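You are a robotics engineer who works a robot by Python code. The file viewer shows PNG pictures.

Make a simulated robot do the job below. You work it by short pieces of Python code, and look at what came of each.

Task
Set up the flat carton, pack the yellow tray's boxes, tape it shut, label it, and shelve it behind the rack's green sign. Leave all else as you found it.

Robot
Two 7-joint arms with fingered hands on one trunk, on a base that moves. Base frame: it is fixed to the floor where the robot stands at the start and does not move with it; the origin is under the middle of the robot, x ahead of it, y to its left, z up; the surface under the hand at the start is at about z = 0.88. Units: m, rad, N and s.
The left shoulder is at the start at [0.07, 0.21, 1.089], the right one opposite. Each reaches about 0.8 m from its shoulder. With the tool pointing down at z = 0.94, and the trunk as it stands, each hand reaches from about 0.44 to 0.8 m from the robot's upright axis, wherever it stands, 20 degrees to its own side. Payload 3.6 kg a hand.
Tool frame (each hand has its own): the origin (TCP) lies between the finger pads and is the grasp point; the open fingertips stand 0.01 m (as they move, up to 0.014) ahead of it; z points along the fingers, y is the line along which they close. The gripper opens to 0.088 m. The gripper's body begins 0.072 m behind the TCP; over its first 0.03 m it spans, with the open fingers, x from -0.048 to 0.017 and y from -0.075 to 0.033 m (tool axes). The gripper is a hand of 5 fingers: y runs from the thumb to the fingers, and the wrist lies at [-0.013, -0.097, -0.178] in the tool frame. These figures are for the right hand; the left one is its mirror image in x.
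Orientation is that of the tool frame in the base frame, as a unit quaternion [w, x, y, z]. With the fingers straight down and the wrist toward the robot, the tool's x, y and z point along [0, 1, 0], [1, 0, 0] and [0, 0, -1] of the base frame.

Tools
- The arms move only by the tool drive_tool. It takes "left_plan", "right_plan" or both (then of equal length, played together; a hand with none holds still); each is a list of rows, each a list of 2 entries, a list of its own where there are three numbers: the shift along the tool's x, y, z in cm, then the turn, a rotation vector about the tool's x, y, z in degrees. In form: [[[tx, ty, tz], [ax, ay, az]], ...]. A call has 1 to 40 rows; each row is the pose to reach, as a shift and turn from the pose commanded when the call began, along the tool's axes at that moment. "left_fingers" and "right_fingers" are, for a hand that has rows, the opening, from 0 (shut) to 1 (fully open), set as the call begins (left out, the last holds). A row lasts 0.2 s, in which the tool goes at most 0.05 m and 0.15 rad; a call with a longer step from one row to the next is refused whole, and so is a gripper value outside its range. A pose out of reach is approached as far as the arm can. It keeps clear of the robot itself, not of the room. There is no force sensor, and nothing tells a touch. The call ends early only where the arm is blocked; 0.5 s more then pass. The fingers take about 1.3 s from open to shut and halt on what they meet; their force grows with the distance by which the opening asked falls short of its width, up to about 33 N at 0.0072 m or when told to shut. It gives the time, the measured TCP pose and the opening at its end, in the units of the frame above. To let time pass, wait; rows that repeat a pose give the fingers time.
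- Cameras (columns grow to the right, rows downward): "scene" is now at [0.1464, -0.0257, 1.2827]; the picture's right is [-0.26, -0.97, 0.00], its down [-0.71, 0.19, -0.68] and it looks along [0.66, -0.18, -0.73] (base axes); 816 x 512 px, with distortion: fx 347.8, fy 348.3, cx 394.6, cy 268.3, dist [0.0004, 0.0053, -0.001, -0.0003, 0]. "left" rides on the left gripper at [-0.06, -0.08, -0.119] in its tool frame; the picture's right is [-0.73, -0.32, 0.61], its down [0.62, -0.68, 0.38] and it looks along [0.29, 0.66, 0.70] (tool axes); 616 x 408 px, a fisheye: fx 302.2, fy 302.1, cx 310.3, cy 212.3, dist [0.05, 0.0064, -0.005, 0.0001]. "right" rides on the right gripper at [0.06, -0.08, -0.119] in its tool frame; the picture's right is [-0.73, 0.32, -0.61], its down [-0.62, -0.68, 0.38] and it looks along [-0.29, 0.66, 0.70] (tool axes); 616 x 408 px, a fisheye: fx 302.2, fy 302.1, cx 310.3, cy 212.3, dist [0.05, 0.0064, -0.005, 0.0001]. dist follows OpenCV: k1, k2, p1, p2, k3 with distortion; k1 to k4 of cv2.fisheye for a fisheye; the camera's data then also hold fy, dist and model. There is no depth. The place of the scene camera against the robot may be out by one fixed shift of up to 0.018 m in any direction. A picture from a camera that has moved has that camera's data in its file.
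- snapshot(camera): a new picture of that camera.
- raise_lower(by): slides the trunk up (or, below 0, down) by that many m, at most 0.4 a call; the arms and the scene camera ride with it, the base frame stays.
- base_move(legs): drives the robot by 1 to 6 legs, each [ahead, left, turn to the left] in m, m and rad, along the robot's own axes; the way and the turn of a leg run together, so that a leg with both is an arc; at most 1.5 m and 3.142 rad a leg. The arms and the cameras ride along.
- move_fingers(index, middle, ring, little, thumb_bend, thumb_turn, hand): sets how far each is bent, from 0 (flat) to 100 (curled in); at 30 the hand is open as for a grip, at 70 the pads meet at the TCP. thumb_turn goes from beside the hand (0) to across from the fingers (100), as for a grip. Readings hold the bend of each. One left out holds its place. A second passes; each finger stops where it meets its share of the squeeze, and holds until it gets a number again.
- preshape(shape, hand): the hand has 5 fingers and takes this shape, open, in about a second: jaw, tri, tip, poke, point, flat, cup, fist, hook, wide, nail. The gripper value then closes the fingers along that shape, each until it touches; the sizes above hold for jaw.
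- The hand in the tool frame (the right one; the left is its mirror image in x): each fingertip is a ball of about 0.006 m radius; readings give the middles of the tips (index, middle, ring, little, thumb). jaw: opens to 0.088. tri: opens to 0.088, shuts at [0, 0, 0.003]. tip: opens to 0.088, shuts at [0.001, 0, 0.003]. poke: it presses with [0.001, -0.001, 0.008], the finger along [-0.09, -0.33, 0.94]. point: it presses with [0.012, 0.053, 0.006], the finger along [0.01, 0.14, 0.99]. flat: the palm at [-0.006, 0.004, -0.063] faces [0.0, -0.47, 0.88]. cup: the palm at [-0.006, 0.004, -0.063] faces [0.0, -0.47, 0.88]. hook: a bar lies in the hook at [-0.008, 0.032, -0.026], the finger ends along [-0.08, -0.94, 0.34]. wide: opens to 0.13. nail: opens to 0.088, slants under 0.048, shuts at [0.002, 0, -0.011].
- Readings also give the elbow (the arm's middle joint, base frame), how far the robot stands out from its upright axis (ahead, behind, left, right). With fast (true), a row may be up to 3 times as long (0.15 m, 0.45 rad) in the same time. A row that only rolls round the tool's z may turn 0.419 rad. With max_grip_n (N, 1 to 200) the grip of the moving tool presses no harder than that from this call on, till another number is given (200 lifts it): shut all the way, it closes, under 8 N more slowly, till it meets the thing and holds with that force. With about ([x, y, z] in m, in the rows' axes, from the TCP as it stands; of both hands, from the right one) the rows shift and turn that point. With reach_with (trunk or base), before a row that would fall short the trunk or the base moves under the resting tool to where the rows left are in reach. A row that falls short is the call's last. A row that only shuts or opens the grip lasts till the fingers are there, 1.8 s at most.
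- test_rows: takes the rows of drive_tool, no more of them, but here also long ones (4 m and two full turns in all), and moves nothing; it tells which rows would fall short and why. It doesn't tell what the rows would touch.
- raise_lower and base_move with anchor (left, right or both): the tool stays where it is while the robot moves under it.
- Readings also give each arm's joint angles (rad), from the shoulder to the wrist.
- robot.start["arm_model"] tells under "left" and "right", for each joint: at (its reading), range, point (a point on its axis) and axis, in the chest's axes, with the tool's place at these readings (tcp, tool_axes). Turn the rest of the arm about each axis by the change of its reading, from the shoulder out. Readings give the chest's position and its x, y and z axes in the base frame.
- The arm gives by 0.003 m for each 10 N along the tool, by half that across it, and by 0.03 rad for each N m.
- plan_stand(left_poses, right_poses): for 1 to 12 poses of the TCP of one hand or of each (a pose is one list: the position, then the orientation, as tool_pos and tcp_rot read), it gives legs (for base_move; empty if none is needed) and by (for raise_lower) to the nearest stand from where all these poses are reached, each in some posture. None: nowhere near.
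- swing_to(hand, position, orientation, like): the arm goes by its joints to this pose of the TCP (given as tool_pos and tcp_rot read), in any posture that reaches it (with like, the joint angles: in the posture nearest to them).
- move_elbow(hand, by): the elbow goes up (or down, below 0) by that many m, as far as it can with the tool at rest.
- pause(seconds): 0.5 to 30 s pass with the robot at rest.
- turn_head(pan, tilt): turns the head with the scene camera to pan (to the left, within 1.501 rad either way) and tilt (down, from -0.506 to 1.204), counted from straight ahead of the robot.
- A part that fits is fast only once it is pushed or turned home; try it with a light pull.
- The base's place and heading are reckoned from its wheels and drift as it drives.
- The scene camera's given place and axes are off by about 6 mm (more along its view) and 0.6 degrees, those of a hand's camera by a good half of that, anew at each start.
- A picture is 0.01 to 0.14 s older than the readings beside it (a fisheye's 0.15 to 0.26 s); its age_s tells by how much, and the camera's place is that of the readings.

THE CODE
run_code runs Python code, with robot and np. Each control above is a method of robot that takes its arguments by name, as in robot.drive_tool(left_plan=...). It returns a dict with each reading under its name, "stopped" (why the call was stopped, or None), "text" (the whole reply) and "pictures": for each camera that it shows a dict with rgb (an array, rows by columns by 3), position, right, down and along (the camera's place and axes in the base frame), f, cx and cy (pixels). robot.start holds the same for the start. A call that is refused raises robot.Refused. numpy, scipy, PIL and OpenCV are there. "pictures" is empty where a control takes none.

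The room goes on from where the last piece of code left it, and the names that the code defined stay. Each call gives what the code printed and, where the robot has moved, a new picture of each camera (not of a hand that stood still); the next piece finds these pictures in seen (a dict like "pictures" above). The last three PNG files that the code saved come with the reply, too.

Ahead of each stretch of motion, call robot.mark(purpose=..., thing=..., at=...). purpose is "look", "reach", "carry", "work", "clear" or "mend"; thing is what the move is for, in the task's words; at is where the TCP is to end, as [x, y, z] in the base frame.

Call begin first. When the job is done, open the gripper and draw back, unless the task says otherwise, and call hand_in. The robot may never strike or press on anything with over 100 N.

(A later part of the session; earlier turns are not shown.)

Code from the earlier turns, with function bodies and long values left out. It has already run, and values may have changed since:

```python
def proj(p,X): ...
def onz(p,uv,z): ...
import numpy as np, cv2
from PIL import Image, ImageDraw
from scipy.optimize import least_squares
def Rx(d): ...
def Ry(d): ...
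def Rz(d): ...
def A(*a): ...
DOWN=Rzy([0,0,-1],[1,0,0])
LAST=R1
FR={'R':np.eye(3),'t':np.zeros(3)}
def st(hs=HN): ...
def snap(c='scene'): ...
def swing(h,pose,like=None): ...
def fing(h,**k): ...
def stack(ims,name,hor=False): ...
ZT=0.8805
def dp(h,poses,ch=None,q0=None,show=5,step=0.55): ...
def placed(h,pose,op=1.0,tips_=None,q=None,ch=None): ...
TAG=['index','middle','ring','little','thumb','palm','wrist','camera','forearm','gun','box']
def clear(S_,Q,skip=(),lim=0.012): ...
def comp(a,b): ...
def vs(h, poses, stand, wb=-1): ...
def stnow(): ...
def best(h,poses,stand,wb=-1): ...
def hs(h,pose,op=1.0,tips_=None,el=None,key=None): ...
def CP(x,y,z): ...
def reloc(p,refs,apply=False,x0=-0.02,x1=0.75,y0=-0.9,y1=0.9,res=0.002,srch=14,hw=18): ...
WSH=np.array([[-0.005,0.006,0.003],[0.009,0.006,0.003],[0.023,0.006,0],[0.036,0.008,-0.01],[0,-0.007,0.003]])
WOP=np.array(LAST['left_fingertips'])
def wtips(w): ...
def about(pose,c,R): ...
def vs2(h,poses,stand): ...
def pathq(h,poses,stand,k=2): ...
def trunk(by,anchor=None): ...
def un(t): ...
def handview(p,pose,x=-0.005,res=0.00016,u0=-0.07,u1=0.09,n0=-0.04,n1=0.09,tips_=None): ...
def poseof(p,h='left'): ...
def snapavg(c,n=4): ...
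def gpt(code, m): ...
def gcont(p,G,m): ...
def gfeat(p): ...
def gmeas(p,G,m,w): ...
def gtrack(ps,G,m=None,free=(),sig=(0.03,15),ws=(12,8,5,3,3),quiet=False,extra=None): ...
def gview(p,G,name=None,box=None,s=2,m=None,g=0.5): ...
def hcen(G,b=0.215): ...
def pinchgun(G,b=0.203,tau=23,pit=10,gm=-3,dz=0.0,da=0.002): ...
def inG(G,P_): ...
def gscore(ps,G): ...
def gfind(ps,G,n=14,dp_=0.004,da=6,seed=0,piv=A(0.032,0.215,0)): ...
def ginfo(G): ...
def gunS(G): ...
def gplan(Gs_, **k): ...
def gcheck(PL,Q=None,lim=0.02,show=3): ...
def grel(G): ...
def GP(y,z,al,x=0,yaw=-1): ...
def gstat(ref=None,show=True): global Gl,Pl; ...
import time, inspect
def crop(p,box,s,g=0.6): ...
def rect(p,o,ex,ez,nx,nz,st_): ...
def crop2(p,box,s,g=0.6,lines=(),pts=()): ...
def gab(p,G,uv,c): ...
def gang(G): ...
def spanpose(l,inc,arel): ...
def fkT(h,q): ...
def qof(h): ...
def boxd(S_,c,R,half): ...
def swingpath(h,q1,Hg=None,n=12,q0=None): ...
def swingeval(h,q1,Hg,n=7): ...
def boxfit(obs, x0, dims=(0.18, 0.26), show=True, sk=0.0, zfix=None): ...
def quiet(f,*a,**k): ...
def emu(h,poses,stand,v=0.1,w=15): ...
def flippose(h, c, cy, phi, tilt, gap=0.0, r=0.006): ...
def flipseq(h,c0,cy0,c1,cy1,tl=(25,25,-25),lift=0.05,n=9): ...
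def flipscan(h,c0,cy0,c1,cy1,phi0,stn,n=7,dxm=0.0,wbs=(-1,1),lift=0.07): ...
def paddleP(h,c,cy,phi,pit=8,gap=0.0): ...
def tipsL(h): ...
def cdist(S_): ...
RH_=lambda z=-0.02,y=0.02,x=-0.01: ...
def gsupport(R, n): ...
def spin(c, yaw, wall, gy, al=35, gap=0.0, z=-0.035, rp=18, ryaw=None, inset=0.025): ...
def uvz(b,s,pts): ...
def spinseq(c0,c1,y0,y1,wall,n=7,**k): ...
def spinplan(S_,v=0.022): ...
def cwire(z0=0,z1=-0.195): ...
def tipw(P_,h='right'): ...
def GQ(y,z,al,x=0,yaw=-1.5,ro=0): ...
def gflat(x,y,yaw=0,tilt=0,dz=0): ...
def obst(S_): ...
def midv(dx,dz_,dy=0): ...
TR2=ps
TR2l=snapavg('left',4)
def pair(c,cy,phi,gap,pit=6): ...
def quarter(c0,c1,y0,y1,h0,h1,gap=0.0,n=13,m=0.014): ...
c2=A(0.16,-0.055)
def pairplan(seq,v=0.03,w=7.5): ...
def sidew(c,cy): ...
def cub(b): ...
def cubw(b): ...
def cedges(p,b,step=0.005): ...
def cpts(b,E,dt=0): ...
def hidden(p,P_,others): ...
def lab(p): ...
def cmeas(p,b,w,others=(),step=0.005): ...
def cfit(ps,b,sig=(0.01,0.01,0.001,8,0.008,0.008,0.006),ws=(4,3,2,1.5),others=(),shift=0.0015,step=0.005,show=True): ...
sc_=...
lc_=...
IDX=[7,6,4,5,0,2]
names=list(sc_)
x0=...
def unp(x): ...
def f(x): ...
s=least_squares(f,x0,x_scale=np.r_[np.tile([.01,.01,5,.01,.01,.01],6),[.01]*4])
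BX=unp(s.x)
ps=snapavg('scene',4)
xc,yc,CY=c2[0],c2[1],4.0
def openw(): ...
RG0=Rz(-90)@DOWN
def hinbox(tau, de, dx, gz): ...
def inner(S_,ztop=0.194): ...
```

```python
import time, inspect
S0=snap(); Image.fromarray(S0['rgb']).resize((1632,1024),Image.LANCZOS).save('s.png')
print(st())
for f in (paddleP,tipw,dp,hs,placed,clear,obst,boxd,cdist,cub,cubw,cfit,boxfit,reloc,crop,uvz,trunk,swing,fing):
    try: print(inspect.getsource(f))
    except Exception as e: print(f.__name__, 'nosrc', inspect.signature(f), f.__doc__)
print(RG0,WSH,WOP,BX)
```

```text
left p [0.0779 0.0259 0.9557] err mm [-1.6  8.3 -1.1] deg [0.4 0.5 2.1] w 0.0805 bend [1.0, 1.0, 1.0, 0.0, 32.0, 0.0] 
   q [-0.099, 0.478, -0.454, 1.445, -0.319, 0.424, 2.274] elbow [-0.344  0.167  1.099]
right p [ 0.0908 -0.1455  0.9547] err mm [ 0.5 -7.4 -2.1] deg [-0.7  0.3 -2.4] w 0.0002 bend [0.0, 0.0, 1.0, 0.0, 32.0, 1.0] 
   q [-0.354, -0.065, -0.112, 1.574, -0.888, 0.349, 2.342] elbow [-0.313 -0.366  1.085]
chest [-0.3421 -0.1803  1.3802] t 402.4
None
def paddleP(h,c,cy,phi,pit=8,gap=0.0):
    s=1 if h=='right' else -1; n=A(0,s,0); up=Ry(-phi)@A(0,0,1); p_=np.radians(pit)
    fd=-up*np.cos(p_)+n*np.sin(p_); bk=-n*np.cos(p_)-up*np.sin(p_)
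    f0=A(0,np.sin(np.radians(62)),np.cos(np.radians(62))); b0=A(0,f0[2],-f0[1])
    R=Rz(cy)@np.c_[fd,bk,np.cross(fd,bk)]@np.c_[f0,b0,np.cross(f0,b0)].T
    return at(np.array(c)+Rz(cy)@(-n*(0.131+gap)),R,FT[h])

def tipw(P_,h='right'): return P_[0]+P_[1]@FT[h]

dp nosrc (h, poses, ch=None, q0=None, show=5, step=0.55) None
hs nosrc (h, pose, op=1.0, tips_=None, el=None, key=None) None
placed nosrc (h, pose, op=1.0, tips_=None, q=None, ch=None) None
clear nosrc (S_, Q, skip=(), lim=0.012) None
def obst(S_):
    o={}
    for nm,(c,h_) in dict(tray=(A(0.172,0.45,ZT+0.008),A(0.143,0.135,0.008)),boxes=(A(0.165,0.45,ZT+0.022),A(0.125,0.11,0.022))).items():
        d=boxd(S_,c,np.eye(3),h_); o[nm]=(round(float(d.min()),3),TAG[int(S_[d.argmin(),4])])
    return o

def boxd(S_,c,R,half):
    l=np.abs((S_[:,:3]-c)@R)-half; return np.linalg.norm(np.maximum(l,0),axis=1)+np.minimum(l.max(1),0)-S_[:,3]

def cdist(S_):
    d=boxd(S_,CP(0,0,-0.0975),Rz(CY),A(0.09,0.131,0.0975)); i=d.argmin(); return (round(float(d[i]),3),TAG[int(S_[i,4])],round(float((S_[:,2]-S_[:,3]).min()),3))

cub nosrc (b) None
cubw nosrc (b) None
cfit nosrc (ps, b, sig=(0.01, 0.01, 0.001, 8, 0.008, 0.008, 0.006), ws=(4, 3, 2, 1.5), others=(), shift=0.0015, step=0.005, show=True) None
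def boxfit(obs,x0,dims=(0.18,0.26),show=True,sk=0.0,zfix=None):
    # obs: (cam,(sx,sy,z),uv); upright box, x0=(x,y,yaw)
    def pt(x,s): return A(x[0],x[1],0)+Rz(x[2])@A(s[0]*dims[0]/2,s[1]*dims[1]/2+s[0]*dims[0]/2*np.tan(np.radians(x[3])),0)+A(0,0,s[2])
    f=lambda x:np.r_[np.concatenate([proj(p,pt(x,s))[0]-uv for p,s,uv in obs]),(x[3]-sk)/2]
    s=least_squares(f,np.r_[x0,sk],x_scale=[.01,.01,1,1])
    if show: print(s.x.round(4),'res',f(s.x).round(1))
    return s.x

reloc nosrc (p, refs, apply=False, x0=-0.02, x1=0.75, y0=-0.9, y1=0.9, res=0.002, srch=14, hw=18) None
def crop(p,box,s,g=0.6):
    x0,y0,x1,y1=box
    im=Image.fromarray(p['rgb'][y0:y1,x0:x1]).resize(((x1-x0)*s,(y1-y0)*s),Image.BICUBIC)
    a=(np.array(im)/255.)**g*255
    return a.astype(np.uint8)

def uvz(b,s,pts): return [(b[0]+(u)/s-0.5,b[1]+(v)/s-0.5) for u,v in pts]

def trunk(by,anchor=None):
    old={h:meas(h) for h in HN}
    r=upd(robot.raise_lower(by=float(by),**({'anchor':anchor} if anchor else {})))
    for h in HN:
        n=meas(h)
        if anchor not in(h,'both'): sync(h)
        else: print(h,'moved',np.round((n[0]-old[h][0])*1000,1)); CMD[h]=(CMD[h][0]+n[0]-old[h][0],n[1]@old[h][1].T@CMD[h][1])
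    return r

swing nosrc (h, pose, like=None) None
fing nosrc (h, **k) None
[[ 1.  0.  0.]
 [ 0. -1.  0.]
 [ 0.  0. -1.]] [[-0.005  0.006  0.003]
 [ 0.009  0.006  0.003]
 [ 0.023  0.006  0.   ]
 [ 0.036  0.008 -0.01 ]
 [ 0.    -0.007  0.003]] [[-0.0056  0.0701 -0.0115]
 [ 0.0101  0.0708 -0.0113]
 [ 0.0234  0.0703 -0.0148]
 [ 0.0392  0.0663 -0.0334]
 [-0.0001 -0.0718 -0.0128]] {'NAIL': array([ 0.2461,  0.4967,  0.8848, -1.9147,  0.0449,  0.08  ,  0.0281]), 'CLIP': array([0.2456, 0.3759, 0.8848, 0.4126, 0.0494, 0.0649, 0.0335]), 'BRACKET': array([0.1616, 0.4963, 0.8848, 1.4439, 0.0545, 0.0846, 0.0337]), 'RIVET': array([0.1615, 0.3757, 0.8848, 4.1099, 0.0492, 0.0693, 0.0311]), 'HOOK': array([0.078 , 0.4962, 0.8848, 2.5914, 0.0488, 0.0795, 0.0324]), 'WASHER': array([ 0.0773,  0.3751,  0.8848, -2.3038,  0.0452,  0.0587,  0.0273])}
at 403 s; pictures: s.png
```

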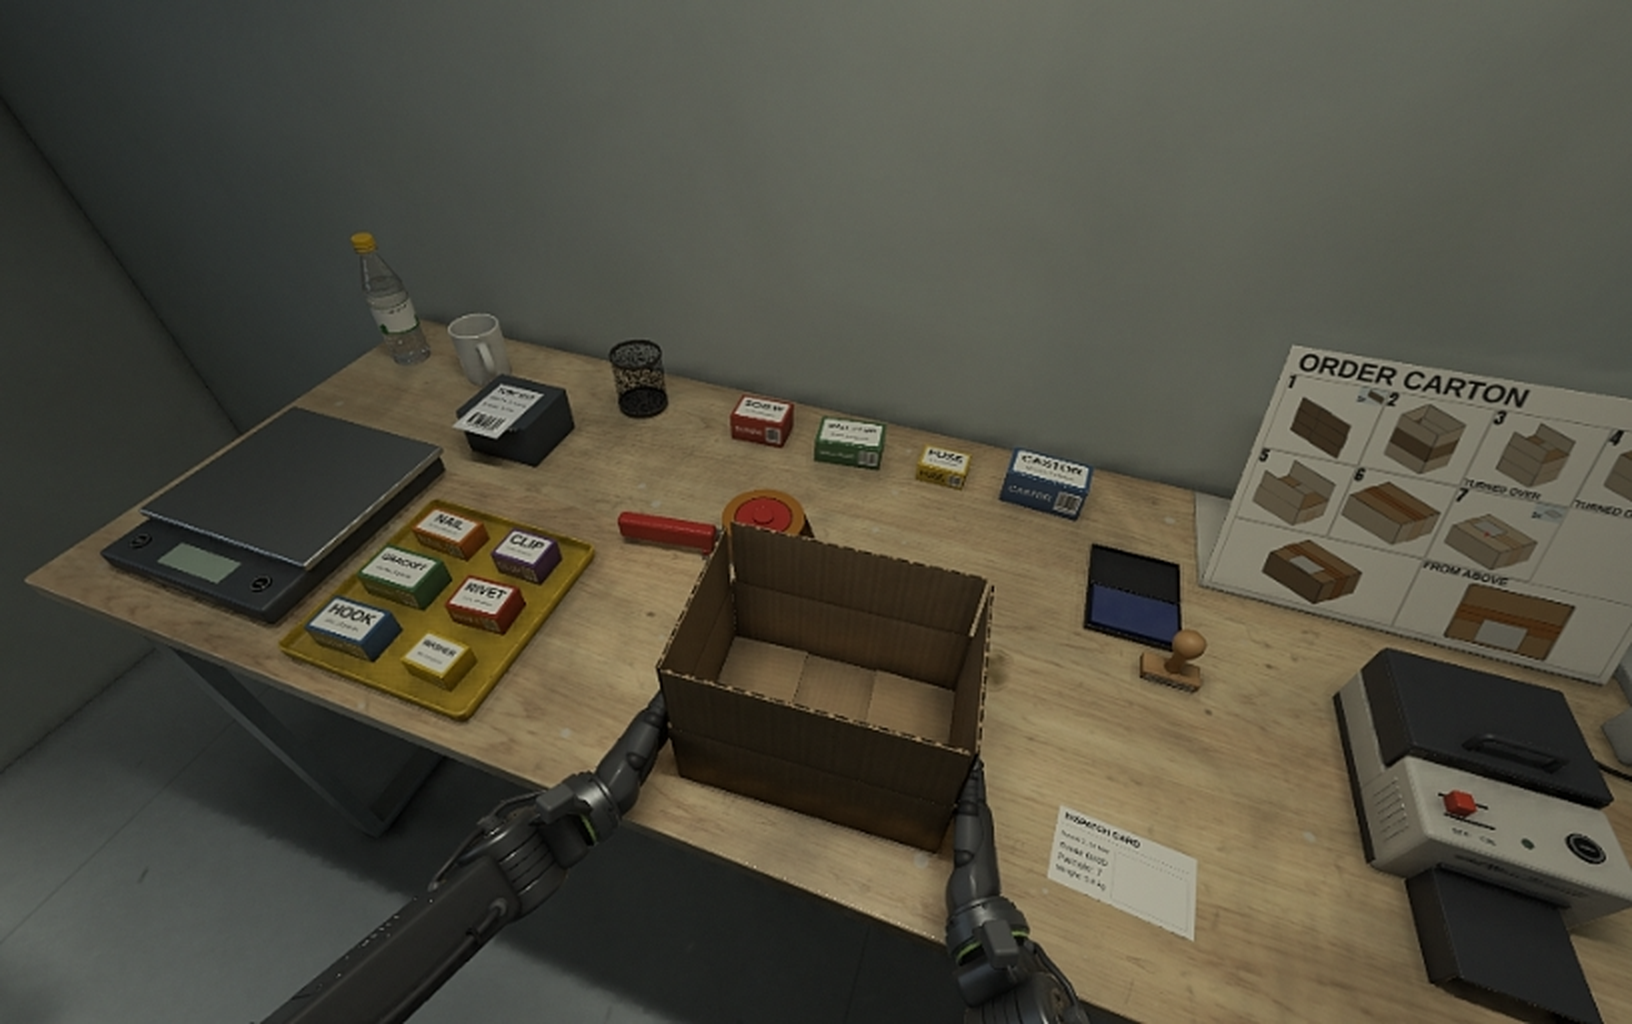

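```python
print(LAST['text'][:1500] if isinstance(LAST,dict) and 'text' in LAST else type(LAST))
ATT=dict(NAIL=(-0.053,25,8,-0.006),HOOK=(-0.002,5,8,0),BRACKET=(0.054,-15,8,-0.012),WASHER=(-0.05,25,8,-0.006),CLIP=(0,10,4,-0.006),RIVET=(0.053,-15,4,-0.012))
UNDER=dict(WASHER='NAIL',CLIP='HOOK',RIVET='BRACKET')
def pickP(n):
    b=BX[n]; s,tau,de,dx=ATT[n]; return comp((A(*b[:3]),Rz(b[3])),hinbox(tau,de,dx,b[6]/2+0.002))
def placeP(n):
    b=BX[n]; s,tau,de,dx=ATT[n]; z=ZT+0.0065+(BX[UNDER[n]][6] if n in UNDER else 0)
    return comp((A(xc,yc,z)+Rz(CY)@A(s,0,0),Rz(CY)),hinbox(tau,de,dx,b[6]/2+0.002))
up=lambda P_,z:(P_[0]+A(0,0,z),P_[1])
def hov(P_,z=ZT+0.23): return (A(P_[0][0],P_[0][1],z),P_[1])
ps=[]
for n in BX: ps+=[pickP(n),hov(pickP(n),ZT+0.15),placeP(n),hov(placeP(n))]
t=time.time(); r=vs('left',ps,(-0.34,0.05,5,1.38),wb=1); print(r,time.time()-t)
t=time.time(); r=best('left',ps,(-0.34,0.05,5,1.38),wb=1); print(r,time.time()-t)
print(stnow())
```

```text
18,  0.245 ,  0.2315,  0.0348, -0.1354, -0.2848, -0.4186, -0.5411, -0.4963, -0.3872, -0.2813, -0.1773, -0.0737,  0.0304,
         0.0774],
       [-0.1913, -0.1993, -0.233 , -0.1913, -0.1913, -0.1913, -0.1913, -0.1913, -0.1913, -0.1913, -0.1913, -0.1913, -0.1913, -0.1913, -0.1913,
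        -0.1913, -0.1913, -0.1913, -0.1913, -0.1913, -0.1913, -0.1913, -0.1913, -0.1913, -0.1913, -0.3204, -0.456 , -0.5588, -0.4199, -0.2791,
        -0.1913],
       [-0.3905, -0.3943, -0.388 , -0.3717, -0.3459, -0.3112, -0.2684, -0.2183, -0.162 , -0.1003, -0.0342,  0.0353,  0.1074,  0.1812,  0.2556,
         0.3296,  0.3676,  0.355 ,  0.3345,  0.3062,  0.2707,  0.2285,  0.1803,  0.0834, -0.0243, -0.1317, -0.2398, -0.3495, -0.4622, -0.5723,
        -0.448 ],
       [-0.5361, -0.5359, -0.5284, -0.5137, -0.4924, -0.4649, -0.4319, -0.3942, -0.3526, -0.3079, -0.2609, -0.2125, -0.1636, -0.1149, -0.0674,
        -0.0218,  0.021 ,  0.0602,  0.095 ,  0.1246,  0.1485,  0.0604, -0.0828, -0.2224, -0.3588, -0.4926, -0.5274, -0.3969, -0.2672, -0.1376,
        -0.0078],
       [-1.002 , -1.0071, -0.9954, -0.9677, -0.926 , -0.8725, -0.8096, -0.7396, -0.6644, -0.5857, -0.5047, -0.4229, -0.3411, -0.2605, -0.1821,
        -0.1068, -0.0357,  0.0301,  0.0894,  0.1409,  0.0683, -0.0794, -0.2164, -0.3448, -0.4667, -0.568 , -0.4536, -0.3406, -0.2276, -0.1134,
         0.0032],
       [-0.3012, -0.3012, -0.3012, -0.3012, -0.3012, -0.3012, -0.3012, -0.3012, -0.3012, -0.3012, -0.3012, -0.3012, -0.3012, -0.3012, -0.3012,
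        -0.3012, -0.3012, -0.3012, -0.3012, -0.3012, -0.3012, -0.3012, -0.3012, -0.3012, -0.3012, -0.3211, -0.4567, -0.558 , -0.4191, -0.3012,
        -0.3012],
       [-0.5907, -0.5844, -0.5677, -0.5412, -0.5058, -0.4622, -0.4118, -0.3555, -0.2946, -0.2301, -0.163 , -0.0944, -0.0253,  0.0433,  0.1103,
         0.1746,  0.2351,  0.2904,  0.3071,  0.2806,  0.2473,  0.2077,  0.1624,  0.0681, -0.0431, -0.1544, -0.2667, -0.381 , -0.4986, -0.531 ,
        -0.4018]]), array([[[-0.0428,  0.3765,  1.2358],
        [-0.0443,  0.3789,  1.235 ],
        [-0.0457,  0.3814,  1.2346],
        ...,
        [-0.028 ,  0.383 ,  1.2715],
        [-0.0274,  0.3804,  1.2703],
        [-0.027 ,  0.3779,  1.2687]],

       [[-0.0241,  0.3842,  1.2831],
        [-0.0255,  0.3866,  1.2821],
        [-0.0269,  0.3891,  1.2815],
        ...,
        [-0.0158,  0.3901,  1.3209],
        [-0.0149,  0.3875,  1.3198],
        [-0.0142,  0.3851,  1.3183]],

       [[-0.0684,  0.1331,  1.2144],
        [-0.0683,  0.1355,  1.2127],
        [-0.068 ,  0.138 ,  1.2112],
        ...,
        [-0.045 ,  0.14  ,  1.245 ],
        [-0.0464,  0.1374,  1.245 ],
        [-0.0479,  0.1349,  1.2446]],

       ...,

       [[-0.0773,  0.2841,  1.1595],
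        [-0.0866,  0.3012,  1.1528],
        [-0.0952,  0.3194,  1.1488],
        ...,
        [ 0.0081,  0.3284,  1.4155],
        [ 0.0122,  0.3098,  1.4077],
        [ 0.015 ,  0.2922,  1.3975]],

       [[-0.0621,  0.1311,  1.225 ],
        [-0.0619,  0.1335,  1.2232],
        [-0.0615,  0.136 ,  1.2217],
        ...,
        [-0.0401,  0.1379,  1.2566],
        [-0.0415,  0.1353,  1.2565],
        [-0.043 ,  0.1328,  1.2561]],

       [[-0.0915,  0.0834,  1.2334],
        [-0.0866,  0.0966,  1.2245],
        [-0.0809,  0.1106,  1.2177],
        ...,
        [-0.0304,  0.115 ,  1.4429],
        [-0.0384,  0.1008,  1.4397],
        [-0.0464,  0.0873,  1.4343]]], shape=(24, 31, 3)), array([[0.3339, 0.5651, 1.0673],
       [0.3339, 0.5651, 1.197 ],
       [0.1875, 0.0183, 1.0695],
       [0.1875, 0.0183, 1.277 ],
       [0.2834, 0.4604, 1.0827],
       [0.2834, 0.4604, 1.2097],
       [0.1924, 0.0318, 1.1173],
       [0.1924, 0.0318, 1.2897],
       [0.111 , 0.5663, 1.09  ],
       [0.111 , 0.5663, 1.2169],
       [0.1601, 0.0164, 1.0923],
       [0.1601, 0.0164, 1.2969],
       [0.1081, 0.4564, 1.0835],
       [0.1081, 0.4564, 1.2116],
       [0.1596, 0.0295, 1.1194],
       [0.1596, 0.0295, 1.2916],
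       [0.1038, 0.5687, 1.0907],
       [0.1038, 0.5687, 1.2183],
       [0.1821, 0.018 , 1.093 ],
       [0.1821, 0.018 , 1.2983],
       [0.1656, 0.4429, 1.0669],
       [0.1656, 0.4429, 1.197 ],
       [0.1905, 0.0186, 1.0972],
       [0.1905, 0.0186, 1.277 ]])) 0.012304067611694336
(array([[ 0.9734,  0.2414,  0.5628,  0.3349,  3.0342,  1.9191,  1.1527],
       [ 1.1467,  0.2617,  0.5658,  0.3349,  2.9815,  2.0775,  1.1886],
       [ 0.8024, -0.5575,  0.4388,  0.3349,  3.0196,  1.3934,  1.9033],
       [ 1.5427, -0.0875, -1.9264,  1.0301, -0.7183,  1.0643,  2.4785],
       [ 0.9583,  0.1309,  0.5465,  0.3349, -3.0644,  1.6557,  1.1801],
       [ 1.1437,  0.1463,  0.5487,  0.3349, -3.1048,  1.8164,  1.2591],
       [ 0.8912, -0.373 , -0.6607,  0.3667, -2.2048,  1.1612,  1.9916],
       [ 1.4432, -0.0177, -1.692 ,  1.0609, -1.1446,  1.0024,  2.5178],
       [ 1.0423,  0.8203, -1.7546,  0.722 , -0.6516,  0.9152,  0.8643],
       [ 1.5188,  1.0626, -2.0851,  1.1888, -0.7042,  0.8959,  1.1336],
       [ 0.9759, -0.2379, -1.5718,  0.5559, -1.7789,  0.6337,  2.2178],
       [ 1.2206, -0.0059, -1.3395,  1.2252, -1.99  ,  1.0963,  2.6593],
       [ 1.0599,  0.8489, -1.7747,  1.1545, -0.8355,  0.6236,  1.2272],
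       [ 1.375 ,  1.0578, -1.8435,  1.5201, -1.0351,  0.7254,  1.5852],
       [ 1.0216, -0.1053, -1.5716,  0.8123, -1.8091,  0.645 ,  2.3376],
       [ 1.2049,  0.0344, -1.3358,  1.2629, -1.9561,  1.034 ,  2.635 ],
       [ 1.1851,  0.816 , -2.1257,  0.7714, -0.5406,  1.0791,  1.0627],
       [ 1.5387,  1.0864, -2.1067,  1.2196, -0.8144,  1.1687,  1.3778],
       [ 0.8315, -0.5705,  0.4362,  0.3349,  2.9354,  1.1205,  1.785 ],
       [ 1.4588, -0.0339, -1.6897,  1.0951, -1.2804,  1.0117,  2.5943],
       [ 1.2268,  0.4889, -2.3581,  0.6989, -0.4368,  1.2653,  1.3388],
       [ 1.6107,  0.7396, -2.337 ,  1.2215, -0.6149,  1.2728,  1.6085],
       [ 0.847 , -0.5669,  0.4369,  0.3349,  3.0312,  1.427 ,  1.9316],
       [ 1.5405, -0.0943, -1.9273,  1.0091, -0.7125,  1.0744,  2.4679]]), array([-4.034 , -2.9457, -0.5779,  0.314 , -1.9167, -0.7795,  0.0187,  0.3837,  0.4824,  0.4805,  0.1635,  0.3174,  0.7901,  0.6883,  0.2961,
        0.3669,  0.3346,  0.245 , -0.1913,  0.3676,  0.1485,  0.1409, -0.3012,  0.3071]), array([[-0.0428,  0.3765,  1.2358],
       [-0.0241,  0.3842,  1.2831],
       [-0.0684,  0.1331,  1.2144],
       [ 0.0148,  0.2386,  1.3624],
       [-0.0354,  0.3436,  1.2276],
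       [-0.0131,  0.3504,  1.2788],
       [-0.0492,  0.1582,  1.2234],
       [ 0.0137,  0.2582,  1.3386],
       [-0.1137,  0.4871,  1.2599],
       [-0.144 ,  0.5355,  1.3573],
       [-0.042 ,  0.1868,  1.2177],
       [ 0.0005,  0.2612,  1.2821],
       [-0.1178,  0.4933,  1.2659],
       [-0.144 ,  0.5334,  1.3387],
       [-0.0292,  0.2274,  1.2233],
       [-0.0012,  0.2735,  1.2773],
       [-0.1044,  0.4896,  1.2805],
       [-0.1503,  0.5392,  1.3603],
       [-0.0649,  0.1299,  1.222 ],
       [ 0.0141,  0.2533,  1.3435],
       [-0.0461,  0.4138,  1.2668],
       [-0.0677,  0.4776,  1.3701],
       [-0.0621,  0.1311,  1.225 ],
       [ 0.0146,  0.2365,  1.3617]]), array([[0.3339, 0.5651, 1.0673],
       [0.3339, 0.5651, 1.197 ],
       [0.1875, 0.0183, 1.0695],
       [0.1875, 0.0183, 1.277 ],
       [0.2834, 0.4604, 1.0827],
       [0.2834, 0.4604, 1.2097],
       [0.1924, 0.0318, 1.1173],
       [0.1924, 0.0318, 1.2897],
       [0.111 , 0.5663, 1.09  ],
       [0.111 , 0.5663, 1.2169],
       [0.1601, 0.0164, 1.0923],
       [0.1601, 0.0164, 1.2969],
       [0.1081, 0.4564, 1.0835],
       [0.1081, 0.4564, 1.2116],
       [0.1596, 0.0295, 1.1194],
       [0.1596, 0.0295, 1.2916],
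       [0.1038, 0.5687, 1.0907],
       [0.1038, 0.5687, 1.2183],
       [0.1821, 0.018 , 1.093 ],
       [0.1821, 0.018 , 1.2983],
       [0.1656, 0.4429, 1.0669],
       [0.1656, 0.4429, 1.197 ],
       [0.1905, 0.0186, 1.0972],
       [0.1905, 0.0186, 1.277 ]])) 0.010282039642333984
(np.float64(-0.34208989134113016), np.float64(-0.18033901325499202), np.float64(11.928483808862318), np.float64(1.3802))
at 403 s; pictures: none, as the robot has not moved
```

```python
res=[]
for x in (-0.34,-0.31,-0.28):
  for y in np.arange(-0.05,0.26,0.05):
    for yaw in (-20,-10,0,10,20,30):
      for z in (1.2,1.26,1.32,1.38):
        m=best('left',ps,(x,y,yaw,z),wb=1)[1]; res.append((round(float(m.min()),3),x,round(float(y),2),yaw,z,int(m.argmin())))
for x in (-0.34,-0.31,-0.28): print(sorted([r for r in res if r[1]==x],reverse=True)[:12])
print([ (k,type(v)) for k,v in LAST.items()] if isinstance(LAST,dict) else LAST)
```

```text
[(-0.12, -0.34, 0.25, -20, 1.26, 1), (-0.21, -0.34, 0.25, -20, 1.2, 1), (-0.228, -0.34, 0.2, -20, 1.26, 0), (-0.298, -0.34, 0.2, -20, 1.2, 1), (-0.432, -0.34, 0.15, -20, 1.2, 1), (-0.44, -0.34, 0.25, -10, 1.2, 2), (-0.448, -0.34, 0.2, -10, 1.2, 1), (-0.477, -0.34, 0.25, -20, 1.32, 2), (-0.529, -0.34, 0.15, -20, 1.26, 0), (-0.634, -0.34, 0.2, -20, 1.32, 0), (-0.668, -0.34, 0.1, -20, 1.2, 0), (-0.669, -0.34, 0.15, -10, 1.2, 0)]
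[(-0.013, -0.31, 0.25, -20, 1.32, 2), (-0.041, -0.31, 0.25, -20, 1.26, 1), (-0.122, -0.31, 0.2, -20, 1.32, 0), (-0.129, -0.31, 0.25, -20, 1.2, 1), (-0.133, -0.31, 0.2, -20, 1.26, 1), (-0.161, -0.31, 0.25, -10, 1.2, 1), (-0.197, -0.31, 0.2, -20, 1.2, 1), (-0.206, -0.31, 0.2, -10, 1.26, 0), (-0.21, -0.31, 0.15, -20, 1.26, 1), (-0.247, -0.31, 0.2, -10, 1.2, 1), (-0.282, -0.31, 0.15, -20, 1.2, 1), (-0.332, -0.31, 0.25, -10, 1.26, 2)]
[(0.048, -0.28, 0.25, -20, 1.32, 11), (0.004, -0.28, 0.2, -20, 1.32, 1), (-0.003, -0.28, 0.25, -20, 1.26, 1), (-0.007, -0.28, 0.25, -10, 1.26, 1), (-0.042, -0.28, 0.2, -20, 1.26, 1), (-0.046, -0.28, 0.2, -10, 1.32, 0), (-0.078, -0.28, 0.2, -10, 1.26, 1), (-0.08, -0.28, 0.25, -10, 1.2, 1), (-0.08, -0.28, 0.25, -20, 1.2, 1), (-0.082, -0.28, 0.2, -20, 1.38, 0), (-0.087, -0.28, 0.15, -20, 1.32, 1), (-0.107, -0.28, 0.15, -20, 1.26, 1)]
[('stopped', <class 'NoneType'>), ('text', <class 'str'>), ('clock', <class 'float'>), ('left_tool_pos', <class 'list'>), ('left_tcp_rot', <class 'list'>), ('left_width', <class 'float'>), ('left_shape', <class 'str'>), ('left_bend', <class 'list'>), ('left_fingertips', <class 'list'>), ('left_joint angles', <class 'list'>), ('left_elbow', <class 'list'>), ('right_tool_pos', <class 'list'>), ('right_tcp_rot', <class 'list'>), ('right_width', <class 'float'>), ('right_shape', <class 'str'>), ('right_bend', <class 'list'>), ('right_fingertips', <class 'list'>), ('right_joint angles', <class 'list'>), ('right_elbow', <class 'list'>), ("left joints allow a turn about the tool's z of", <class 'list'>), ("right joints allow a turn about the tool's z of", <class 'list'>), ('trunk travel left (down, up)', <class 'list'>), ('robot x, y, heading', <class 'list'>), ('stands out', <class 'list'>), ('chest position', <class 'list'>),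 ('chest axes', <class 'list'>), ('head pan, tilt', <class 'list'>), ('pictures', <class 'dict'>)]
at 403 s; pictures: none, as the robot has not moved
```

```python
print(LAST['stands out'],LAST['trunk travel left (down, up)'])
def clr(n,ex=0.014):
    P_=placeP(n); out=[]
    for z in (0,0.03,0.06,0.1,0.14):
        S_=hs('left',up(P_,z),tips_=wtips(BX[n][5]+ex)); d=inner(S_); out.append((float(d.min()),TAG[int(S_[d.argmin(),4])],z))
    return min(out)
for n in BX: print(n,clr(n))
ATT=dict(HOOK=(-0.056,25,8,-0.006),BRACKET=(0.001,5,8,0),NAIL=(0.056,-15,8,-0.012),WASHER=(-0.05,25,8,-0.006),RIVET=(0.001,10,4,-0.006),CLIP=(0.054,-15,4,-0.012))
UNDER=dict(WASHER='HOOK',RIVET='BRACKET',CLIP='NAIL')
for n in ATT:
    s=ATT[n][0]; rr=[]
    for tau in range(-25,35,5):
        for de in (0,4,8,12,16):
            for dx in (-0.012,-0.006,0):
                old=ATT[n]; ATT[n]=(s,tau,de,dx); c=clr(n); ATT[n]=old; rr.append((round(c[0],4),tau,de,dx,c[1]))
    print(n,[max(r for r in rr if r[1]==t) for t in range(-25,35,5)])
```

```text
[0.544, 0.267, 0.414, 0.267] [-0.917, 0.023]
NAIL (0.006928277671572881, 'camera', 0)
CLIP (0.013541185333863899, 'wrist', 0)
BRACKET (0.005703057610249992, 'little', 0)
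RIVET (0.007098297795819197, 'little', 0)
HOOK (0.011365932883054621, 'camera', 0)
WASHER (0.009249396564570543, 'wrist', 0)
HOOK [(-0.1029, -25, 0, 0, 'camera'), (-0.0948, -20, 0, 0, 'camera'), (-0.0859, -15, 0, 0, 'camera'), (-0.0762, -10, 0, 0, 'camera'), (-0.0659, -5, 0, 0, 'camera'), (-0.055, 0, 16, 0, 'camera'), (-0.0419, 5, 16, 0, 'camera'), (-0.0284, 10, 16, 0, 'camera'), (-0.0146, 15, 16, 0, 'camera'), (-0.0006, 20, 16, 0, 'camera'), (0.0073, 25, 16, -0.006, 'wrist'), (0.0023, 30, 8, -0.012, 'wrist')]
BRACKET [(-0.0459, -25, 0, 0, 'camera'), (-0.0378, -20, 0, 0, 'camera'), (-0.0289, -15, 0, 0, 'camera'), (-0.0192, -10, 0, 0, 'camera'), (-0.0094, -5, 4, 0, 'camera'), (0.002, 0, 16, 0, 'camera'), (0.0151, 5, 16, 0, 'camera'), (0.0095, 10, 16, -0.012, 'wrist'), (-0.0075, 15, 16, -0.012, 'wrist'), (-0.0217, 20, 0, -0.012, 'wrist'), (-0.0356, 25, 0, -0.012, 'wrist'), (-0.0488, 30, 0, -0.012, 'wrist')]
NAIL [(-0.0016, -25, 8, -0.006, 'camera'), (0.0014, -20, 8, -0.012, 'camera'), (0.0035, -15, 8, -0.012, 'little'), (0.0017, -10, 8, -0.012, 'little'), (0.0, -5, 8, -0.012, 'little'), (-0.0075, 0, 16, -0.012, 'wrist'), (-0.0225, 5, 12, -0.012, 'wrist'), (-0.0365, 10, 8, -0.012, 'wrist'), (-0.0494, 15, 4, -0.012, 'wrist'), (-0.0642, 20, 8, -0.012, 'wrist'), (-0.0801, 25, 16, -0.012, 'wrist'), (-0.1038, 30, 0, -0.012, 'wrist')]
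WASHER [(-0.0969, -25, 0, 0, 'camera'), (-0.0888, -20, 0, 0, 'camera'), (-0.0799, -15, 0, 0, 'camera'), (-0.0702, -10, 0, 0, 'camera'), (0.0023, -5, 16, 0, 'wrist'), (0.0033, 0, 16, -0.012, 'wrist'), (0.0006, 5, 16, 0, 'camera'), (0.0023, 10, 16, -0.012, 'camera'), (0.0029, 15, 16, 0, 'camera'), (0.0133, 20, 16, 0, 'camera'), (0.012, 25, 16, -0.006, 'wrist'), (0.0001, 30, 8, -0.012, 'wrist')]
RIVET [(-0.0459, -25, 0, 0, 'camera'), (-0.0378, -20, 0, 0, 'camera'), (-0.0289, -15, 0, 0, 'camera'), (-0.0192, -10, 0, 0, 'camera'), (-0.0089, -5, 0, 0, 'camera'), (0.0046, 0, 16, 0, 'camera'), (0.0187, 5, 16, 0, 'camera'), (0.0218, 10, 16, -0.012, 'camera'), (0.0112, 15, 16, -0.012, 'wrist'), (-0.0027, 20, 16, -0.012, 'wrist'), (-0.0171, 25, 16, -0.012, 'wrist'), (-0.0296, 30, 16, -0.012, 'wrist')]
CLIP [(-0.0014, -25, 4, -0.006, 'camera'), (0.0021, -20, 4, -0.006, 'little'), (0.006, -15, 4, -0.012, 'little'), (0.0041, -10, 4, -0.012, 'little'), (0.0024, -5, 4, -0.012, 'little'), (-0.003, 0, 16, -0.012, 'palm'), (-0.0149, 5, 16, -0.012, 'wrist'), (-0.0273, 10, 0, -0.012, 'wrist'), (-0.0344, 15, 16, -0.012, 'wrist'), (-0.05, 20, 0, -0.012, 'wrist'), (-0.0625, 25, 4, -0.012, 'wrist'), (-0.0763, 30, 12, -0.012, 'wrist')]
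at 403 s; pictures: none, as the robot has not moved
```

```python
ATT=dict(HOOK=(-0.056,25,12,-0.006),BRACKET=(0.0,6,12,-0.003),NAIL=(0.055,-15,8,-0.012),WASHER=(-0.053,23,12,-0.006),RIVET=(0.0,8,8,-0.006),CLIP=(0.054,-15,4,-0.012))
for n in ATT: print(n,clr(n))
ps=[]
for n in ATT: ps+=[pickP(n),hov(pickP(n),ZT+0.12),placeP(n),hov(placeP(n))]
res=[]
for x in (-0.37,-0.34,-0.31,-0.28):
  for y in np.arange(-0.05,0.36,0.05):
    for yaw in (-40,-30,-20,-10,0,10,20,30):
      for z in (1.2,1.26,1.32,1.38):
        m=best('left',ps,(x,y,yaw,z),wb=1)[1]; res.append((round(float(m.min()),3),x,round(float(y),2),yaw,z,int(m.argmin())))
for x in (-0.37,-0.34,-0.31,-0.28): print(sorted([r for r in res if r[1]==x],reverse=True)[:12])
for y in (0.0,0.05,0.1,0.15): print(sorted([r for r in res if abs(r[2]-y)<1e-6],reverse=True)[:6])
```

```text
HOOK (0.005829035423788976, 'camera', 0)
BRACKET (0.013361297575778034, 'camera', 0)
NAIL (0.004543661886202621, 'little', 0)
WASHER (0.00970801473847508, 'camera', 0)
RIVET (0.016555546771296736, 'camera', 0)
CLIP (0.005968348751691046, 'little', 0)
[(0.146, -0.37, 0.2, -20, 1.26, 1), (0.135, -0.37, 0.2, -30, 1.2, 23), (0.133, -0.37, 0.2, -40, 1.38, 11), (0.132, -0.37, 0.25, -30, 1.26, 23), (0.125, -0.37, 0.25, -30, 1.2, 13), (0.117, -0.37, 0.3, -40, 1.2, 23), (0.117, -0.37, 0.15, -20, 1.32, 1), (0.111, -0.37, 0.15, -20, 1.26, 13), (0.111, -0.37, 0.15, -30, 1.38, 11), (0.11, -0.37, 0.1, -30, 1.38, 11), (0.105, -0.37, 0.15, -20, 1.2, 1), (0.098, -0.37, 0.15, -30, 1.2, 11)]
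[(0.153, -0.34, 0.25, -20, 1.2, 1), (0.135, -0.34, 0.3, -30, 1.2, 13), (0.132, -0.34, 0.1, -30, 1.38, 19), (0.129, -0.34, 0.2, -20, 1.26, 23), (0.125, -0.34, 0.15, -20, 1.2, 22), (0.124, -0.34, 0.2, -20, 1.2, 13), (0.121, -0.34, 0.2, -30, 1.38, 11), (0.121, -0.34, 0.1, -20, 1.2, 1), (0.118, -0.34, 0.15, -20, 1.38, 11), (0.115, -0.34, 0.15, -30, 1.38, 7), (0.101, -0.34, 0.25, -40, 1.38, 19), (0.097, -0.34, 0.25, -40, 1.32, 19)]
[(0.178, -0.31, 0.15, -20, 1.38, 1), (0.154, -0.31, 0.1, -20, 1.38, 1), (0.142, -0.31, 0.15, -10, 1.26, 1), (0.132, -0.31, 0.25, -20, 1.2, 22), (0.124, -0.31, 0.2, -30, 1.32, 7), (0.108, -0.31, 0.3, -30, 1.2, 23), (0.108, -0.31, 0.2, -20, 1.2, 10), (0.108, -0.31, 0.05, -20, 1.38, 1), (0.107, -0.31, 0.2, -10, 1.26, 1), (0.107, -0.31, 0.1, -10, 1.26, 0), (0.106, -0.31, 0.2, -10, 1.2, 1), (0.104, -0.31, 0.25, -20, 1.26, 23)]
[(0.185, -0.28, 0.1, -10, 1.38, 7), (0.158, -0.28, 0.2, -20, 1.38, 19), (0.145, -0.28, 0.2, -20, 1.32, 11), (0.136, -0.28, 0.15, -40, 1.32, 14), (0.136, -0.28, 0.1, -10, 1.2, 11), (0.13, -0.28, 0.05, 0, 1.38, 11), (0.129, -0.28, 0.15, -10, 1.26, 23), (0.128, -0.28, 0.05, -10, 1.38, 1), (0.125, -0.28, 0.25, -40, 1.38, 7), (0.125, -0.28, 0.2, -40, 1.32, 12), (0.124, -0.28, 0.15, -20, 1.32, 18), (0.123, -0.28, 0.2, -10, 1.2, 10)]
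[(0.092, -0.28, 0.0, -20, 1.32, 19), (0.039, -0.31, 0.0, -30, 1.32, 7), (0.037, -0.28, 0.0, -10, 1.26, 23), (0.03, -0.28, 0.0, -10, 1.32, 11), (0.025, -0.31, 0.0, -20, 1.32, 11), (0.024, -0.28, 0.0, 0, 1.32, 1)]
[(0.13, -0.28, 0.05, 0, 1.38, 11), (0.128, -0.28, 0.05, -10, 1.38, 1), (0.113, -0.28, 0.05, -10, 1.2, 1), (0.108, -0.31, 0.05, -20, 1.38, 1), (0.104, -0.28, 0.05, -20, 1.32, 7), (0.088, -0.31, 0.05, -10, 1.26, 0)]
[(0.185, -0.28, 0.1, -10, 1.38, 7), (0.154, -0.31, 0.1, -20, 1.38, 1), (0.136, -0.28, 0.1, -10, 1.2, 11), (0.132, -0.34, 0.1, -30, 1.38, 19), (0.121, -0.34, 0.1, -20, 1.2, 1), (0.115, -0.28, 0.1, 0, 1.38, 11)]
[(0.178, -0.31, 0.15, -20, 1.38, 1), (0.142, -0.31, 0.15, -10, 1.26, 1), (0.136, -0.28, 0.15, -40, 1.32, 14), (0.129, -0.28, 0.15, -10, 1.26, 23), (0.125, -0.34, 0.15, -20, 1.2, 22), (0.124, -0.28, 0.15, -20, 1.32, 18)]
at 403 s; pictures: none, as the robot has not moved
```

```python
print([j['range'] for j in robot.start['arm_model']['left']['joints']] if 'joints' in robot.start['arm_model']['left'] else robot.start['arm_model']['left'])
np.set_printoptions(precision=2,suppress=True,linewidth=170)
for wb in (1,-1):
    q,m,e,w=best('left',ps,(-0.31,0.13,-20,1.38),wb=wb); print(np.c_[q,m,e])
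print(LAST['robot x, y, heading'],LAST['chest position'],FR)
```

```text
0.0912],
       [0.2948, 0.0613, 0.0903],
       [0.2926, 0.0615, 0.0893],
       [0.2904, 0.0618, 0.0883],
       [0.2882, 0.0621, 0.0874],
       [0.286 , 0.0624, 0.0864],
       [0.2838, 0.0627, 0.0855],
       [0.2816, 0.0631, 0.0845],
       [0.2794, 0.0635, 0.0836],
       [0.2772, 0.0639, 0.0826],
       [0.275 , 0.0643, 0.0817],
       [0.2728, 0.0647, 0.0807],
       [0.2706, 0.0651, 0.0798],
       [0.2684, 0.0656, 0.0789],
       [0.2662, 0.0661, 0.0779],
       [0.2641, 0.0666, 0.077 ],
       [0.2619, 0.0671, 0.0761],
       [0.2597, 0.0677, 0.0752],
       [0.2575, 0.0683, 0.0742],
       [0.2554, 0.0688, 0.0733],
       [0.2532, 0.0695, 0.0724],
       [0.251 , 0.0701, 0.0715],
       [0.2489, 0.0707, 0.0706],
       [0.2467, 0.0714, 0.0697],
       [0.2446, 0.0721, 0.0688],
       [0.2425, 0.0728, 0.0679],
       [0.2403, 0.0735, 0.067 ],
       [0.2382, 0.0742, 0.0661],
       [0.2361, 0.075 , 0.0652],
       [0.2339, 0.0758, 0.0643],
       [0.2318, 0.0766, 0.0634],
       [0.2297, 0.0774, 0.0626],
       [0.2276, 0.0782, 0.0617],
       [0.2255, 0.0791, 0.0608],
       [0.2234, 0.08  , 0.06  ],
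       [0.2213, 0.0809, 0.0591],
       [0.2193, 0.0818, 0.0583],
       [0.2172, 0.0827, 0.0574],
       [0.2151, 0.0836, 0.0566],
       [0.2131, 0.0846, 0.0557],
       [0.211 , 0.0856, 0.0549],
       [0.209 , 0.0866, 0.054 ],
       [0.2069, 0.0876, 0.0532],
       [0.2049, 0.0887, 0.0524],
       [0.2029, 0.0897, 0.0516],
       [0.2009, 0.0908, 0.0508],
       [0.1988, 0.0919, 0.0499],
       [0.1968, 0.093 , 0.0491],
       [0.1949, 0.0941, 0.0483],
       [0.1929, 0.0953, 0.0475],
       [0.1909, 0.0964, 0.0468],
       [0.1889, 0.0976, 0.046 ],
       [0.187 , 0.0988, 0.0452],
       [0.185 , 0.1   , 0.0444],
       [0.1831, 0.1013, 0.0436],
       [0.1811, 0.1025, 0.0429],
       [0.1792, 0.1038, 0.0421],
       [0.1773, 0.1051, 0.0414],
       [0.1754, 0.1064, 0.0406]]), 'd4': array([0.5993, 0.5991, 0.5989, 0.5987, 0.5985, 0.5983, 0.598 , 0.5978, 0.5975, 0.5973, 0.597 , 0.5967, 0.5964, 0.5961, 0.5958, 0.5955, 0.5952,
       0.5948, 0.5945, 0.5941, 0.5937, 0.5933, 0.5929, 0.5925, 0.5921, 0.5917, 0.5913, 0.5908, 0.5904, 0.5899, 0.5894, 0.5889, 0.5884, 0.5879,
       0.5874, 0.5869, 0.5863, 0.5858, 0.5852, 0.5847, 0.5841, 0.5835, 0.5829, 0.5823, 0.5817, 0.5811, 0.5804, 0.5798, 0.5791, 0.5785, 0.5778,
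       0.5771, 0.5764, 0.5757, 0.575 , 0.5742, 0.5735, 0.5728, 0.572 , 0.5712, 0.5705, 0.5697, 0.5689, 0.5681, 0.5673, 0.5664, 0.5656, 0.5648,
       0.5639, 0.563 , 0.5622, 0.5613, 0.5604, 0.5595, 0.5586, 0.5577, 0.5567, 0.5558, 0.5548, 0.5539, 0.5529, 0.5519, 0.551 , 0.55  , 0.549 ,
       0.5479, 0.5469, 0.5459, 0.5448, 0.5438, 0.5427, 0.5416, 0.5406, 0.5395, 0.5384, 0.5373, 0.5361, 0.535 , 0.5339, 0.5327, 0.5316, 0.5304,
       0.5292, 0.5281, 0.5269, 0.5257, 0.5245, 0.5232, 0.522 , 0.5208, 0.5195, 0.5183, 0.517 , 0.5158, 0.5145, 0.5132, 0.5119, 0.5106, 0.5093,
       0.5079, 0.5066, 0.5053, 0.5039, 0.5026, 0.5012, 0.4998, 0.4984, 0.497 , 0.4956, 0.4942, 0.4928, 0.4914, 0.4899, 0.4885, 0.487 , 0.4856,
       0.4841, 0.4826, 0.4811, 0.4796, 0.4781, 0.4766, 0.4751, 0.4736, 0.4721, 0.4705, 0.469 , 0.4674, 0.4658, 0.4643, 0.4627, 0.4611, 0.4595,
       0.4579, 0.4563, 0.4546, 0.453 , 0.4514, 0.4497, 0.4481, 0.4464, 0.4447, 0.4431, 0.4414, 0.4397, 0.438 , 0.4363, 0.4346, 0.4328, 0.4311,
       0.4294, 0.4276, 0.4259, 0.4241, 0.4224, 0.4206, 0.4188, 0.417 , 0.4152, 0.4134, 0.4116, 0.4098, 0.408 , 0.4062, 0.4043, 0.4025, 0.4006,
       0.3988, 0.3969, 0.395 , 0.3931, 0.3913, 0.3894, 0.3875, 0.3856, 0.3837, 0.3817, 0.3798, 0.3779, 0.376 , 0.374 , 0.3721, 0.3701, 0.3681,
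       0.3662, 0.3642, 0.3622, 0.3602, 0.3582, 0.3562, 0.3542, 0.3522, 0.3502, 0.3482, 0.3461, 0.3441, 0.3421, 0.34  , 0.338 , 0.3359, 0.3338,
       0.3318, 0.3297, 0.3276, 0.3255, 0.3234, 0.3213, 0.3192, 0.3171, 0.315 , 0.3129, 0.3108, 0.3086, 0.3065, 0.3044, 0.3022, 0.3001, 0.2979,
       0.2957, 0.2936, 0.2914, 0.2892, 0.287 , 0.2849, 0.2827, 0.2805, 0.2783, 0.2761, 0.2738, 0.2716, 0.2694, 0.2672, 0.265 , 0.2627, 0.2605,
       0.2583, 0.256 , 0.2538, 0.2515, 0.2492, 0.247 , 0.2447, 0.2424, 0.2402, 0.2379, 0.2356, 0.2333, 0.231 , 0.2287, 0.2264, 0.2241, 0.2218,
       0.2195, 0.2172, 0.2149, 0.2126, 0.2102, 0.2079, 0.2056, 0.2032, 0.2009, 0.1986, 0.1962, 0.1939, 0.1915, 0.1892, 0.1868, 0.1844, 0.1821,
       0.1797, 0.1774, 0.175 , 0.1726, 0.1702, 0.1679, 0.1655, 0.1631, 0.1607, 0.1583, 0.1559]), 'wt': array([ 0.0126, -0.0969, -0.1778])}
[[ 0.98  1.33 -2.01  1.23 -0.68  1.01  1.41  0.4  -0.    0.55  1.31]
 [ 1.66  0.46  2.37  1.54  1.04  1.26  0.38  0.15  0.13  0.36  1.38]
 [ 1.15  0.13 -1.98  0.93 -0.91  0.75  2.49  0.51  0.09  0.22  1.24]
 [ 1.8   0.23 -2.24  1.48 -0.52  0.68  2.67  0.32  0.12  0.25  1.43]
 [ 1.05  1.32 -2.    1.2  -0.65  0.81  1.26  0.57  0.    0.55  1.32]
 [ 1.04  1.57 -1.68  1.48 -0.97  0.99  1.55  0.42 -0.05  0.58  1.36]
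 [ 1.32  0.1  -2.24  1.04 -1.05  0.46  2.68  0.32  0.1   0.21  1.29]
 [ 1.92  0.17 -2.36  1.51 -0.77  0.52  2.8   0.2   0.11  0.24  1.47]
 [ 0.73  1.29 -1.57  1.07 -0.47  0.69  0.84  0.72 -0.01  0.55  1.29]
 [ 0.95  1.53 -1.59  1.39 -0.74  0.75  1.15  0.66 -0.04  0.58  1.36]
 [ 1.32  0.15 -2.24  1.18 -2.17  0.36 -2.72  0.28  0.11  0.23  1.29]
 [ 1.94  0.21 -2.36  1.64 -1.71  0.42 -2.77  0.2   0.11  0.25  1.47]
 [ 1.02  1.24 -1.96  1.53 -0.96  0.84  1.78  0.58  0.02  0.54  1.31]
 [ 0.93  1.48 -1.58  1.82 -1.14  1.06  2.02  0.35 -0.03  0.57  1.35]
 [ 1.29  0.16 -2.11  1.09 -0.83  0.66  2.56  0.45  0.11  0.23  1.28]
 [ 1.81  0.23 -2.24  1.5  -0.57  0.66  2.7   0.3   0.12  0.25  1.43]
 [ 0.79  1.26 -1.57  1.44 -0.99  0.72  1.72  0.69  0.    0.54  1.29]
 [ 0.99  1.46 -1.58  1.71 -1.1   0.86  1.93  0.55 -0.02  0.57  1.35]
 [ 1.4   0.17 -2.25  1.19 -0.97  0.41  2.65  0.32  0.12  0.23  1.31]
 [ 1.92  0.21 -2.38  1.54 -0.66  0.45  2.7   0.19  0.12  0.25  1.47]
 [ 0.79  1.24 -1.57  1.37 -0.74  0.45  1.22  0.96  0.01  0.54  1.29]
 [ 0.98  1.45 -1.58  1.65 -1.03  0.56  1.58  0.85 -0.02  0.57  1.34]
 [ 1.4   0.21 -2.25  1.32 -2.32  0.33 -2.55  0.31  0.12  0.24  1.31]
 [ 1.87  0.31 -2.26  1.68 -1.87  0.45 -2.73  0.27  0.12  0.27  1.45]]
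[[ 0.98  1.33 -2.01  1.23  2.46 -1.01 -1.73  0.4  -0.    0.55  1.31]
 [ 1.66  0.46  2.37  1.54 -2.1  -1.26 -2.76  0.15  0.13  0.36  1.38]
 [ 1.15  0.13 -1.98  0.93  2.23 -0.75 -0.65  0.53  0.09  0.22  1.24]
 [ 1.63  0.33 -1.99  1.48  2.26 -0.81 -0.26  0.58  0.13  0.27  1.39]
 [ 0.73  1.34 -1.57  1.2   2.32 -0.86 -1.8   0.54 -0.01  0.56  1.31]
 [ 1.04  1.57 -1.68  1.48  2.17 -0.99 -1.59  0.42 -0.05  0.58  1.36]
 [ 1.14  0.19 -1.84  1.04  1.63 -0.67 -0.35  0.58  0.09  0.24  1.24]
 [ 1.69  0.33 -1.99  1.51  1.87 -0.77 -0.09  0.58  0.13  0.27  1.4 ]
 [ 0.15  1.19 -0.66  1.07  2.14 -0.84 -2.07  0.58 -0.04  0.55  1.25]
 [-0.17  1.47 -0.36  1.39  2.23 -0.82 -1.91  0.6  -0.05  0.58  1.34]
 [ 1.18  0.23 -1.98  1.18  0.94 -0.49  0.2   0.58  0.1   0.25  1.26]
 [ 1.59  0.41 -1.86  1.64  1.2  -0.82  0.19  0.59  0.13  0.3   1.38]
 [ 1.02  1.24 -1.96  1.53  2.18 -0.84 -1.36  0.58  0.02  0.54  1.31]
 [ 0.93  1.48 -1.58  1.82  2.   -1.06 -1.12  0.35 -0.03  0.57  1.35]
 [ 1.16  0.21 -1.84  1.09  1.98 -0.78 -0.46  0.6   0.1   0.25  1.25]
 [ 1.64  0.33 -1.99  1.5   2.21 -0.8  -0.23  0.58  0.13  0.27  1.39]
 [ 0.79  1.26 -1.57  1.44  2.15 -0.72 -1.43  0.69  0.    0.54  1.29]
 [ 0.99  1.46 -1.58  1.71  2.04 -0.86 -1.21  0.55 -0.02  0.57  1.35]
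 [ 1.2   0.28 -1.85  1.19  1.68 -0.63 -0.32  0.61  0.11  0.26  1.26]
 [ 1.59  0.4  -1.86  1.54  1.78 -0.79 -0.08  0.62  0.13  0.29  1.38]
 [ 0.32  1.19 -0.91  1.37  2.   -0.6  -1.71  0.81 -0.02  0.54  1.26]
 [ 0.31  1.41 -0.81  1.65  1.95 -0.65 -1.48  0.76 -0.03  0.57  1.32]
 [ 1.25  0.3  -1.99  1.32  0.88 -0.46  0.29  0.57  0.11  0.27  1.27]
 [ 1.58  0.45 -1.87  1.68  1.16 -0.74  0.21  0.67  0.13  0.31  1.38]]
[0.2122, -0.5573, 0.636] [0.2128, -0.5582, 1.3802] {'R': array([[ 0.91, -0.42,  0.  ],
       [ 0.42,  0.91,  0.  ],
       [ 0.  ,  0.  ,  1.  ]]), 't': array([ 0.45, -0.25,  0.  ])}
at 403 s; pictures: none, as the robot has not moved
```

```python
res=[]
for x in (-0.37,-0.34,-0.31):
  for y in np.arange(-0.05,0.36,0.05):
    for yaw in (-30,-20,-10,0,10,20):
      for z in (1.2,1.26,1.32,1.38):
        q,m,e,w=best('left',ps,(x,y,yaw,z),wb=-1); res.append((round(float(m.min()),3),x,round(float(y),2),yaw,z,int(m.argmin()),round(float(q[:,1].max()),2)))
for x in (-0.37,-0.34,-0.31): print(sorted([r for r in res if r[1]==x and r[6]<1.3],reverse=True)[:10])
for y in (0.0,0.05,0.1,0.15): print(sorted([r for r in res if abs(r[2]-y)<1e-6],reverse=True)[:5])
```

```text
[(0.036, -0.37, 0.1, -10, 1.32, 1, 1.17), (0.03, -0.37, 0.15, -10, 1.26, 1, 1.19), (0.023, -0.37, 0.15, -10, 1.2, 1, 1.18), (0.011, -0.37, 0.1, -10, 1.26, 1, 1.18), (-0.021, -0.37, 0.1, -10, 1.2, 1, 1.19), (-0.052, -0.37, 0.05, -10, 1.26, 1, 1.2), (-0.079, -0.37, 0.05, -30, 1.2, 1, 1.29), (-0.116, -0.37, 0.1, 0, 1.2, 1, 0.86), (-0.117, -0.37, 0.05, -10, 1.2, 1, 1.2), (-0.185, -0.37, 0.1, 0, 1.26, 2, 0.85)]
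[(0.173, -0.34, 0.15, -30, 1.26, 12, 1.26), (0.157, -0.34, 0.1, -30, 1.26, 1, 1.26), (0.117, -0.34, 0.15, -30, 1.2, 1, 1.24), (0.081, -0.34, 0.2, -10, 1.2, 1, 1.28), (0.067, -0.34, 0.1, -30, 1.2, 1, 1.16), (0.065, -0.34, 0.1, -10, 1.32, 1, 1.26), (0.055, -0.34, 0.15, -10, 1.32, 2, 1.27), (0.027, -0.34, 0.1, -10, 1.38, 2, 1.22), (0.02, -0.34, 0.05, -10, 1.32, 1, 1.27), (-0.007, -0.34, 0.1, 0, 1.26, 1, 0.99)]
[(0.149, -0.31, 0.15, -30, 1.2, 9, 1.11), (0.148, -0.31, 0.2, -30, 1.2, 9, 1.25), (0.128, -0.31, 0.15, -30, 1.26, 9, 1.14), (0.124, -0.31, 0.1, -30, 1.26, 9, 1.2), (0.117, -0.31, 0.1, -30, 1.32, 0, 1.19), (0.109, -0.31, 0.05, -30, 1.26, 1, 1.17), (0.091, -0.31, 0.1, 0, 1.32, 1, 1.08), (0.086, -0.31, 0.1, -30, 1.2, 1, 1.05), (0.052, -0.31, 0.1, 0, 1.26, 1, 1.09), (0.046, -0.31, 0.15, 0, 1.26, 2, 1.09)]
[(0.068, -0.31, 0.0, -30, 1.32, 1, 1.49), (0.06, -0.31, 0.0, -20, 1.32, 1, 1.56), (0.016, -0.31, 0.0, -30, 1.26, 1, 1.32), (0.012, -0.31, 0.0, -20, 1.26, 1, 1.55), (-0.003, -0.31, 0.0, -10, 1.32, 8, 1.38)]
[(0.178, -0.31, 0.05, -20, 1.32, 1, 1.49), (0.148, -0.31, 0.05, -30, 1.38, 13, 1.45), (0.119, -0.34, 0.05, -30, 1.32, 1, 1.55), (0.109, -0.31, 0.05, -30, 1.26, 1, 1.17), (0.108, -0.31, 0.05, -20, 1.38, 1, 1.56)]
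[(0.191, -0.31, 0.1, -20, 1.32, 1, 1.51), (0.169, -0.31, 0.1, -20, 1.26, 4, 1.56), (0.166, -0.37, 0.1, -30, 1.32, 1, 1.52), (0.157, -0.34, 0.1, -30, 1.26, 1, 1.26), (0.154, -0.31, 0.1, -20, 1.38, 1, 1.52)]
[(0.191, -0.37, 0.15, -30, 1.32, 13, 1.54), (0.187, -0.34, 0.15, -20, 1.38, 1, 1.51), (0.179, -0.34, 0.15, -30, 1.38, 1, 1.41), (0.178, -0.31, 0.15, -20, 1.38, 1, 1.56), (0.176, -0.31, 0.15, -20, 1.26, 13, 1.48)]
at 403 s; pictures: none, as the robot has not moved
```

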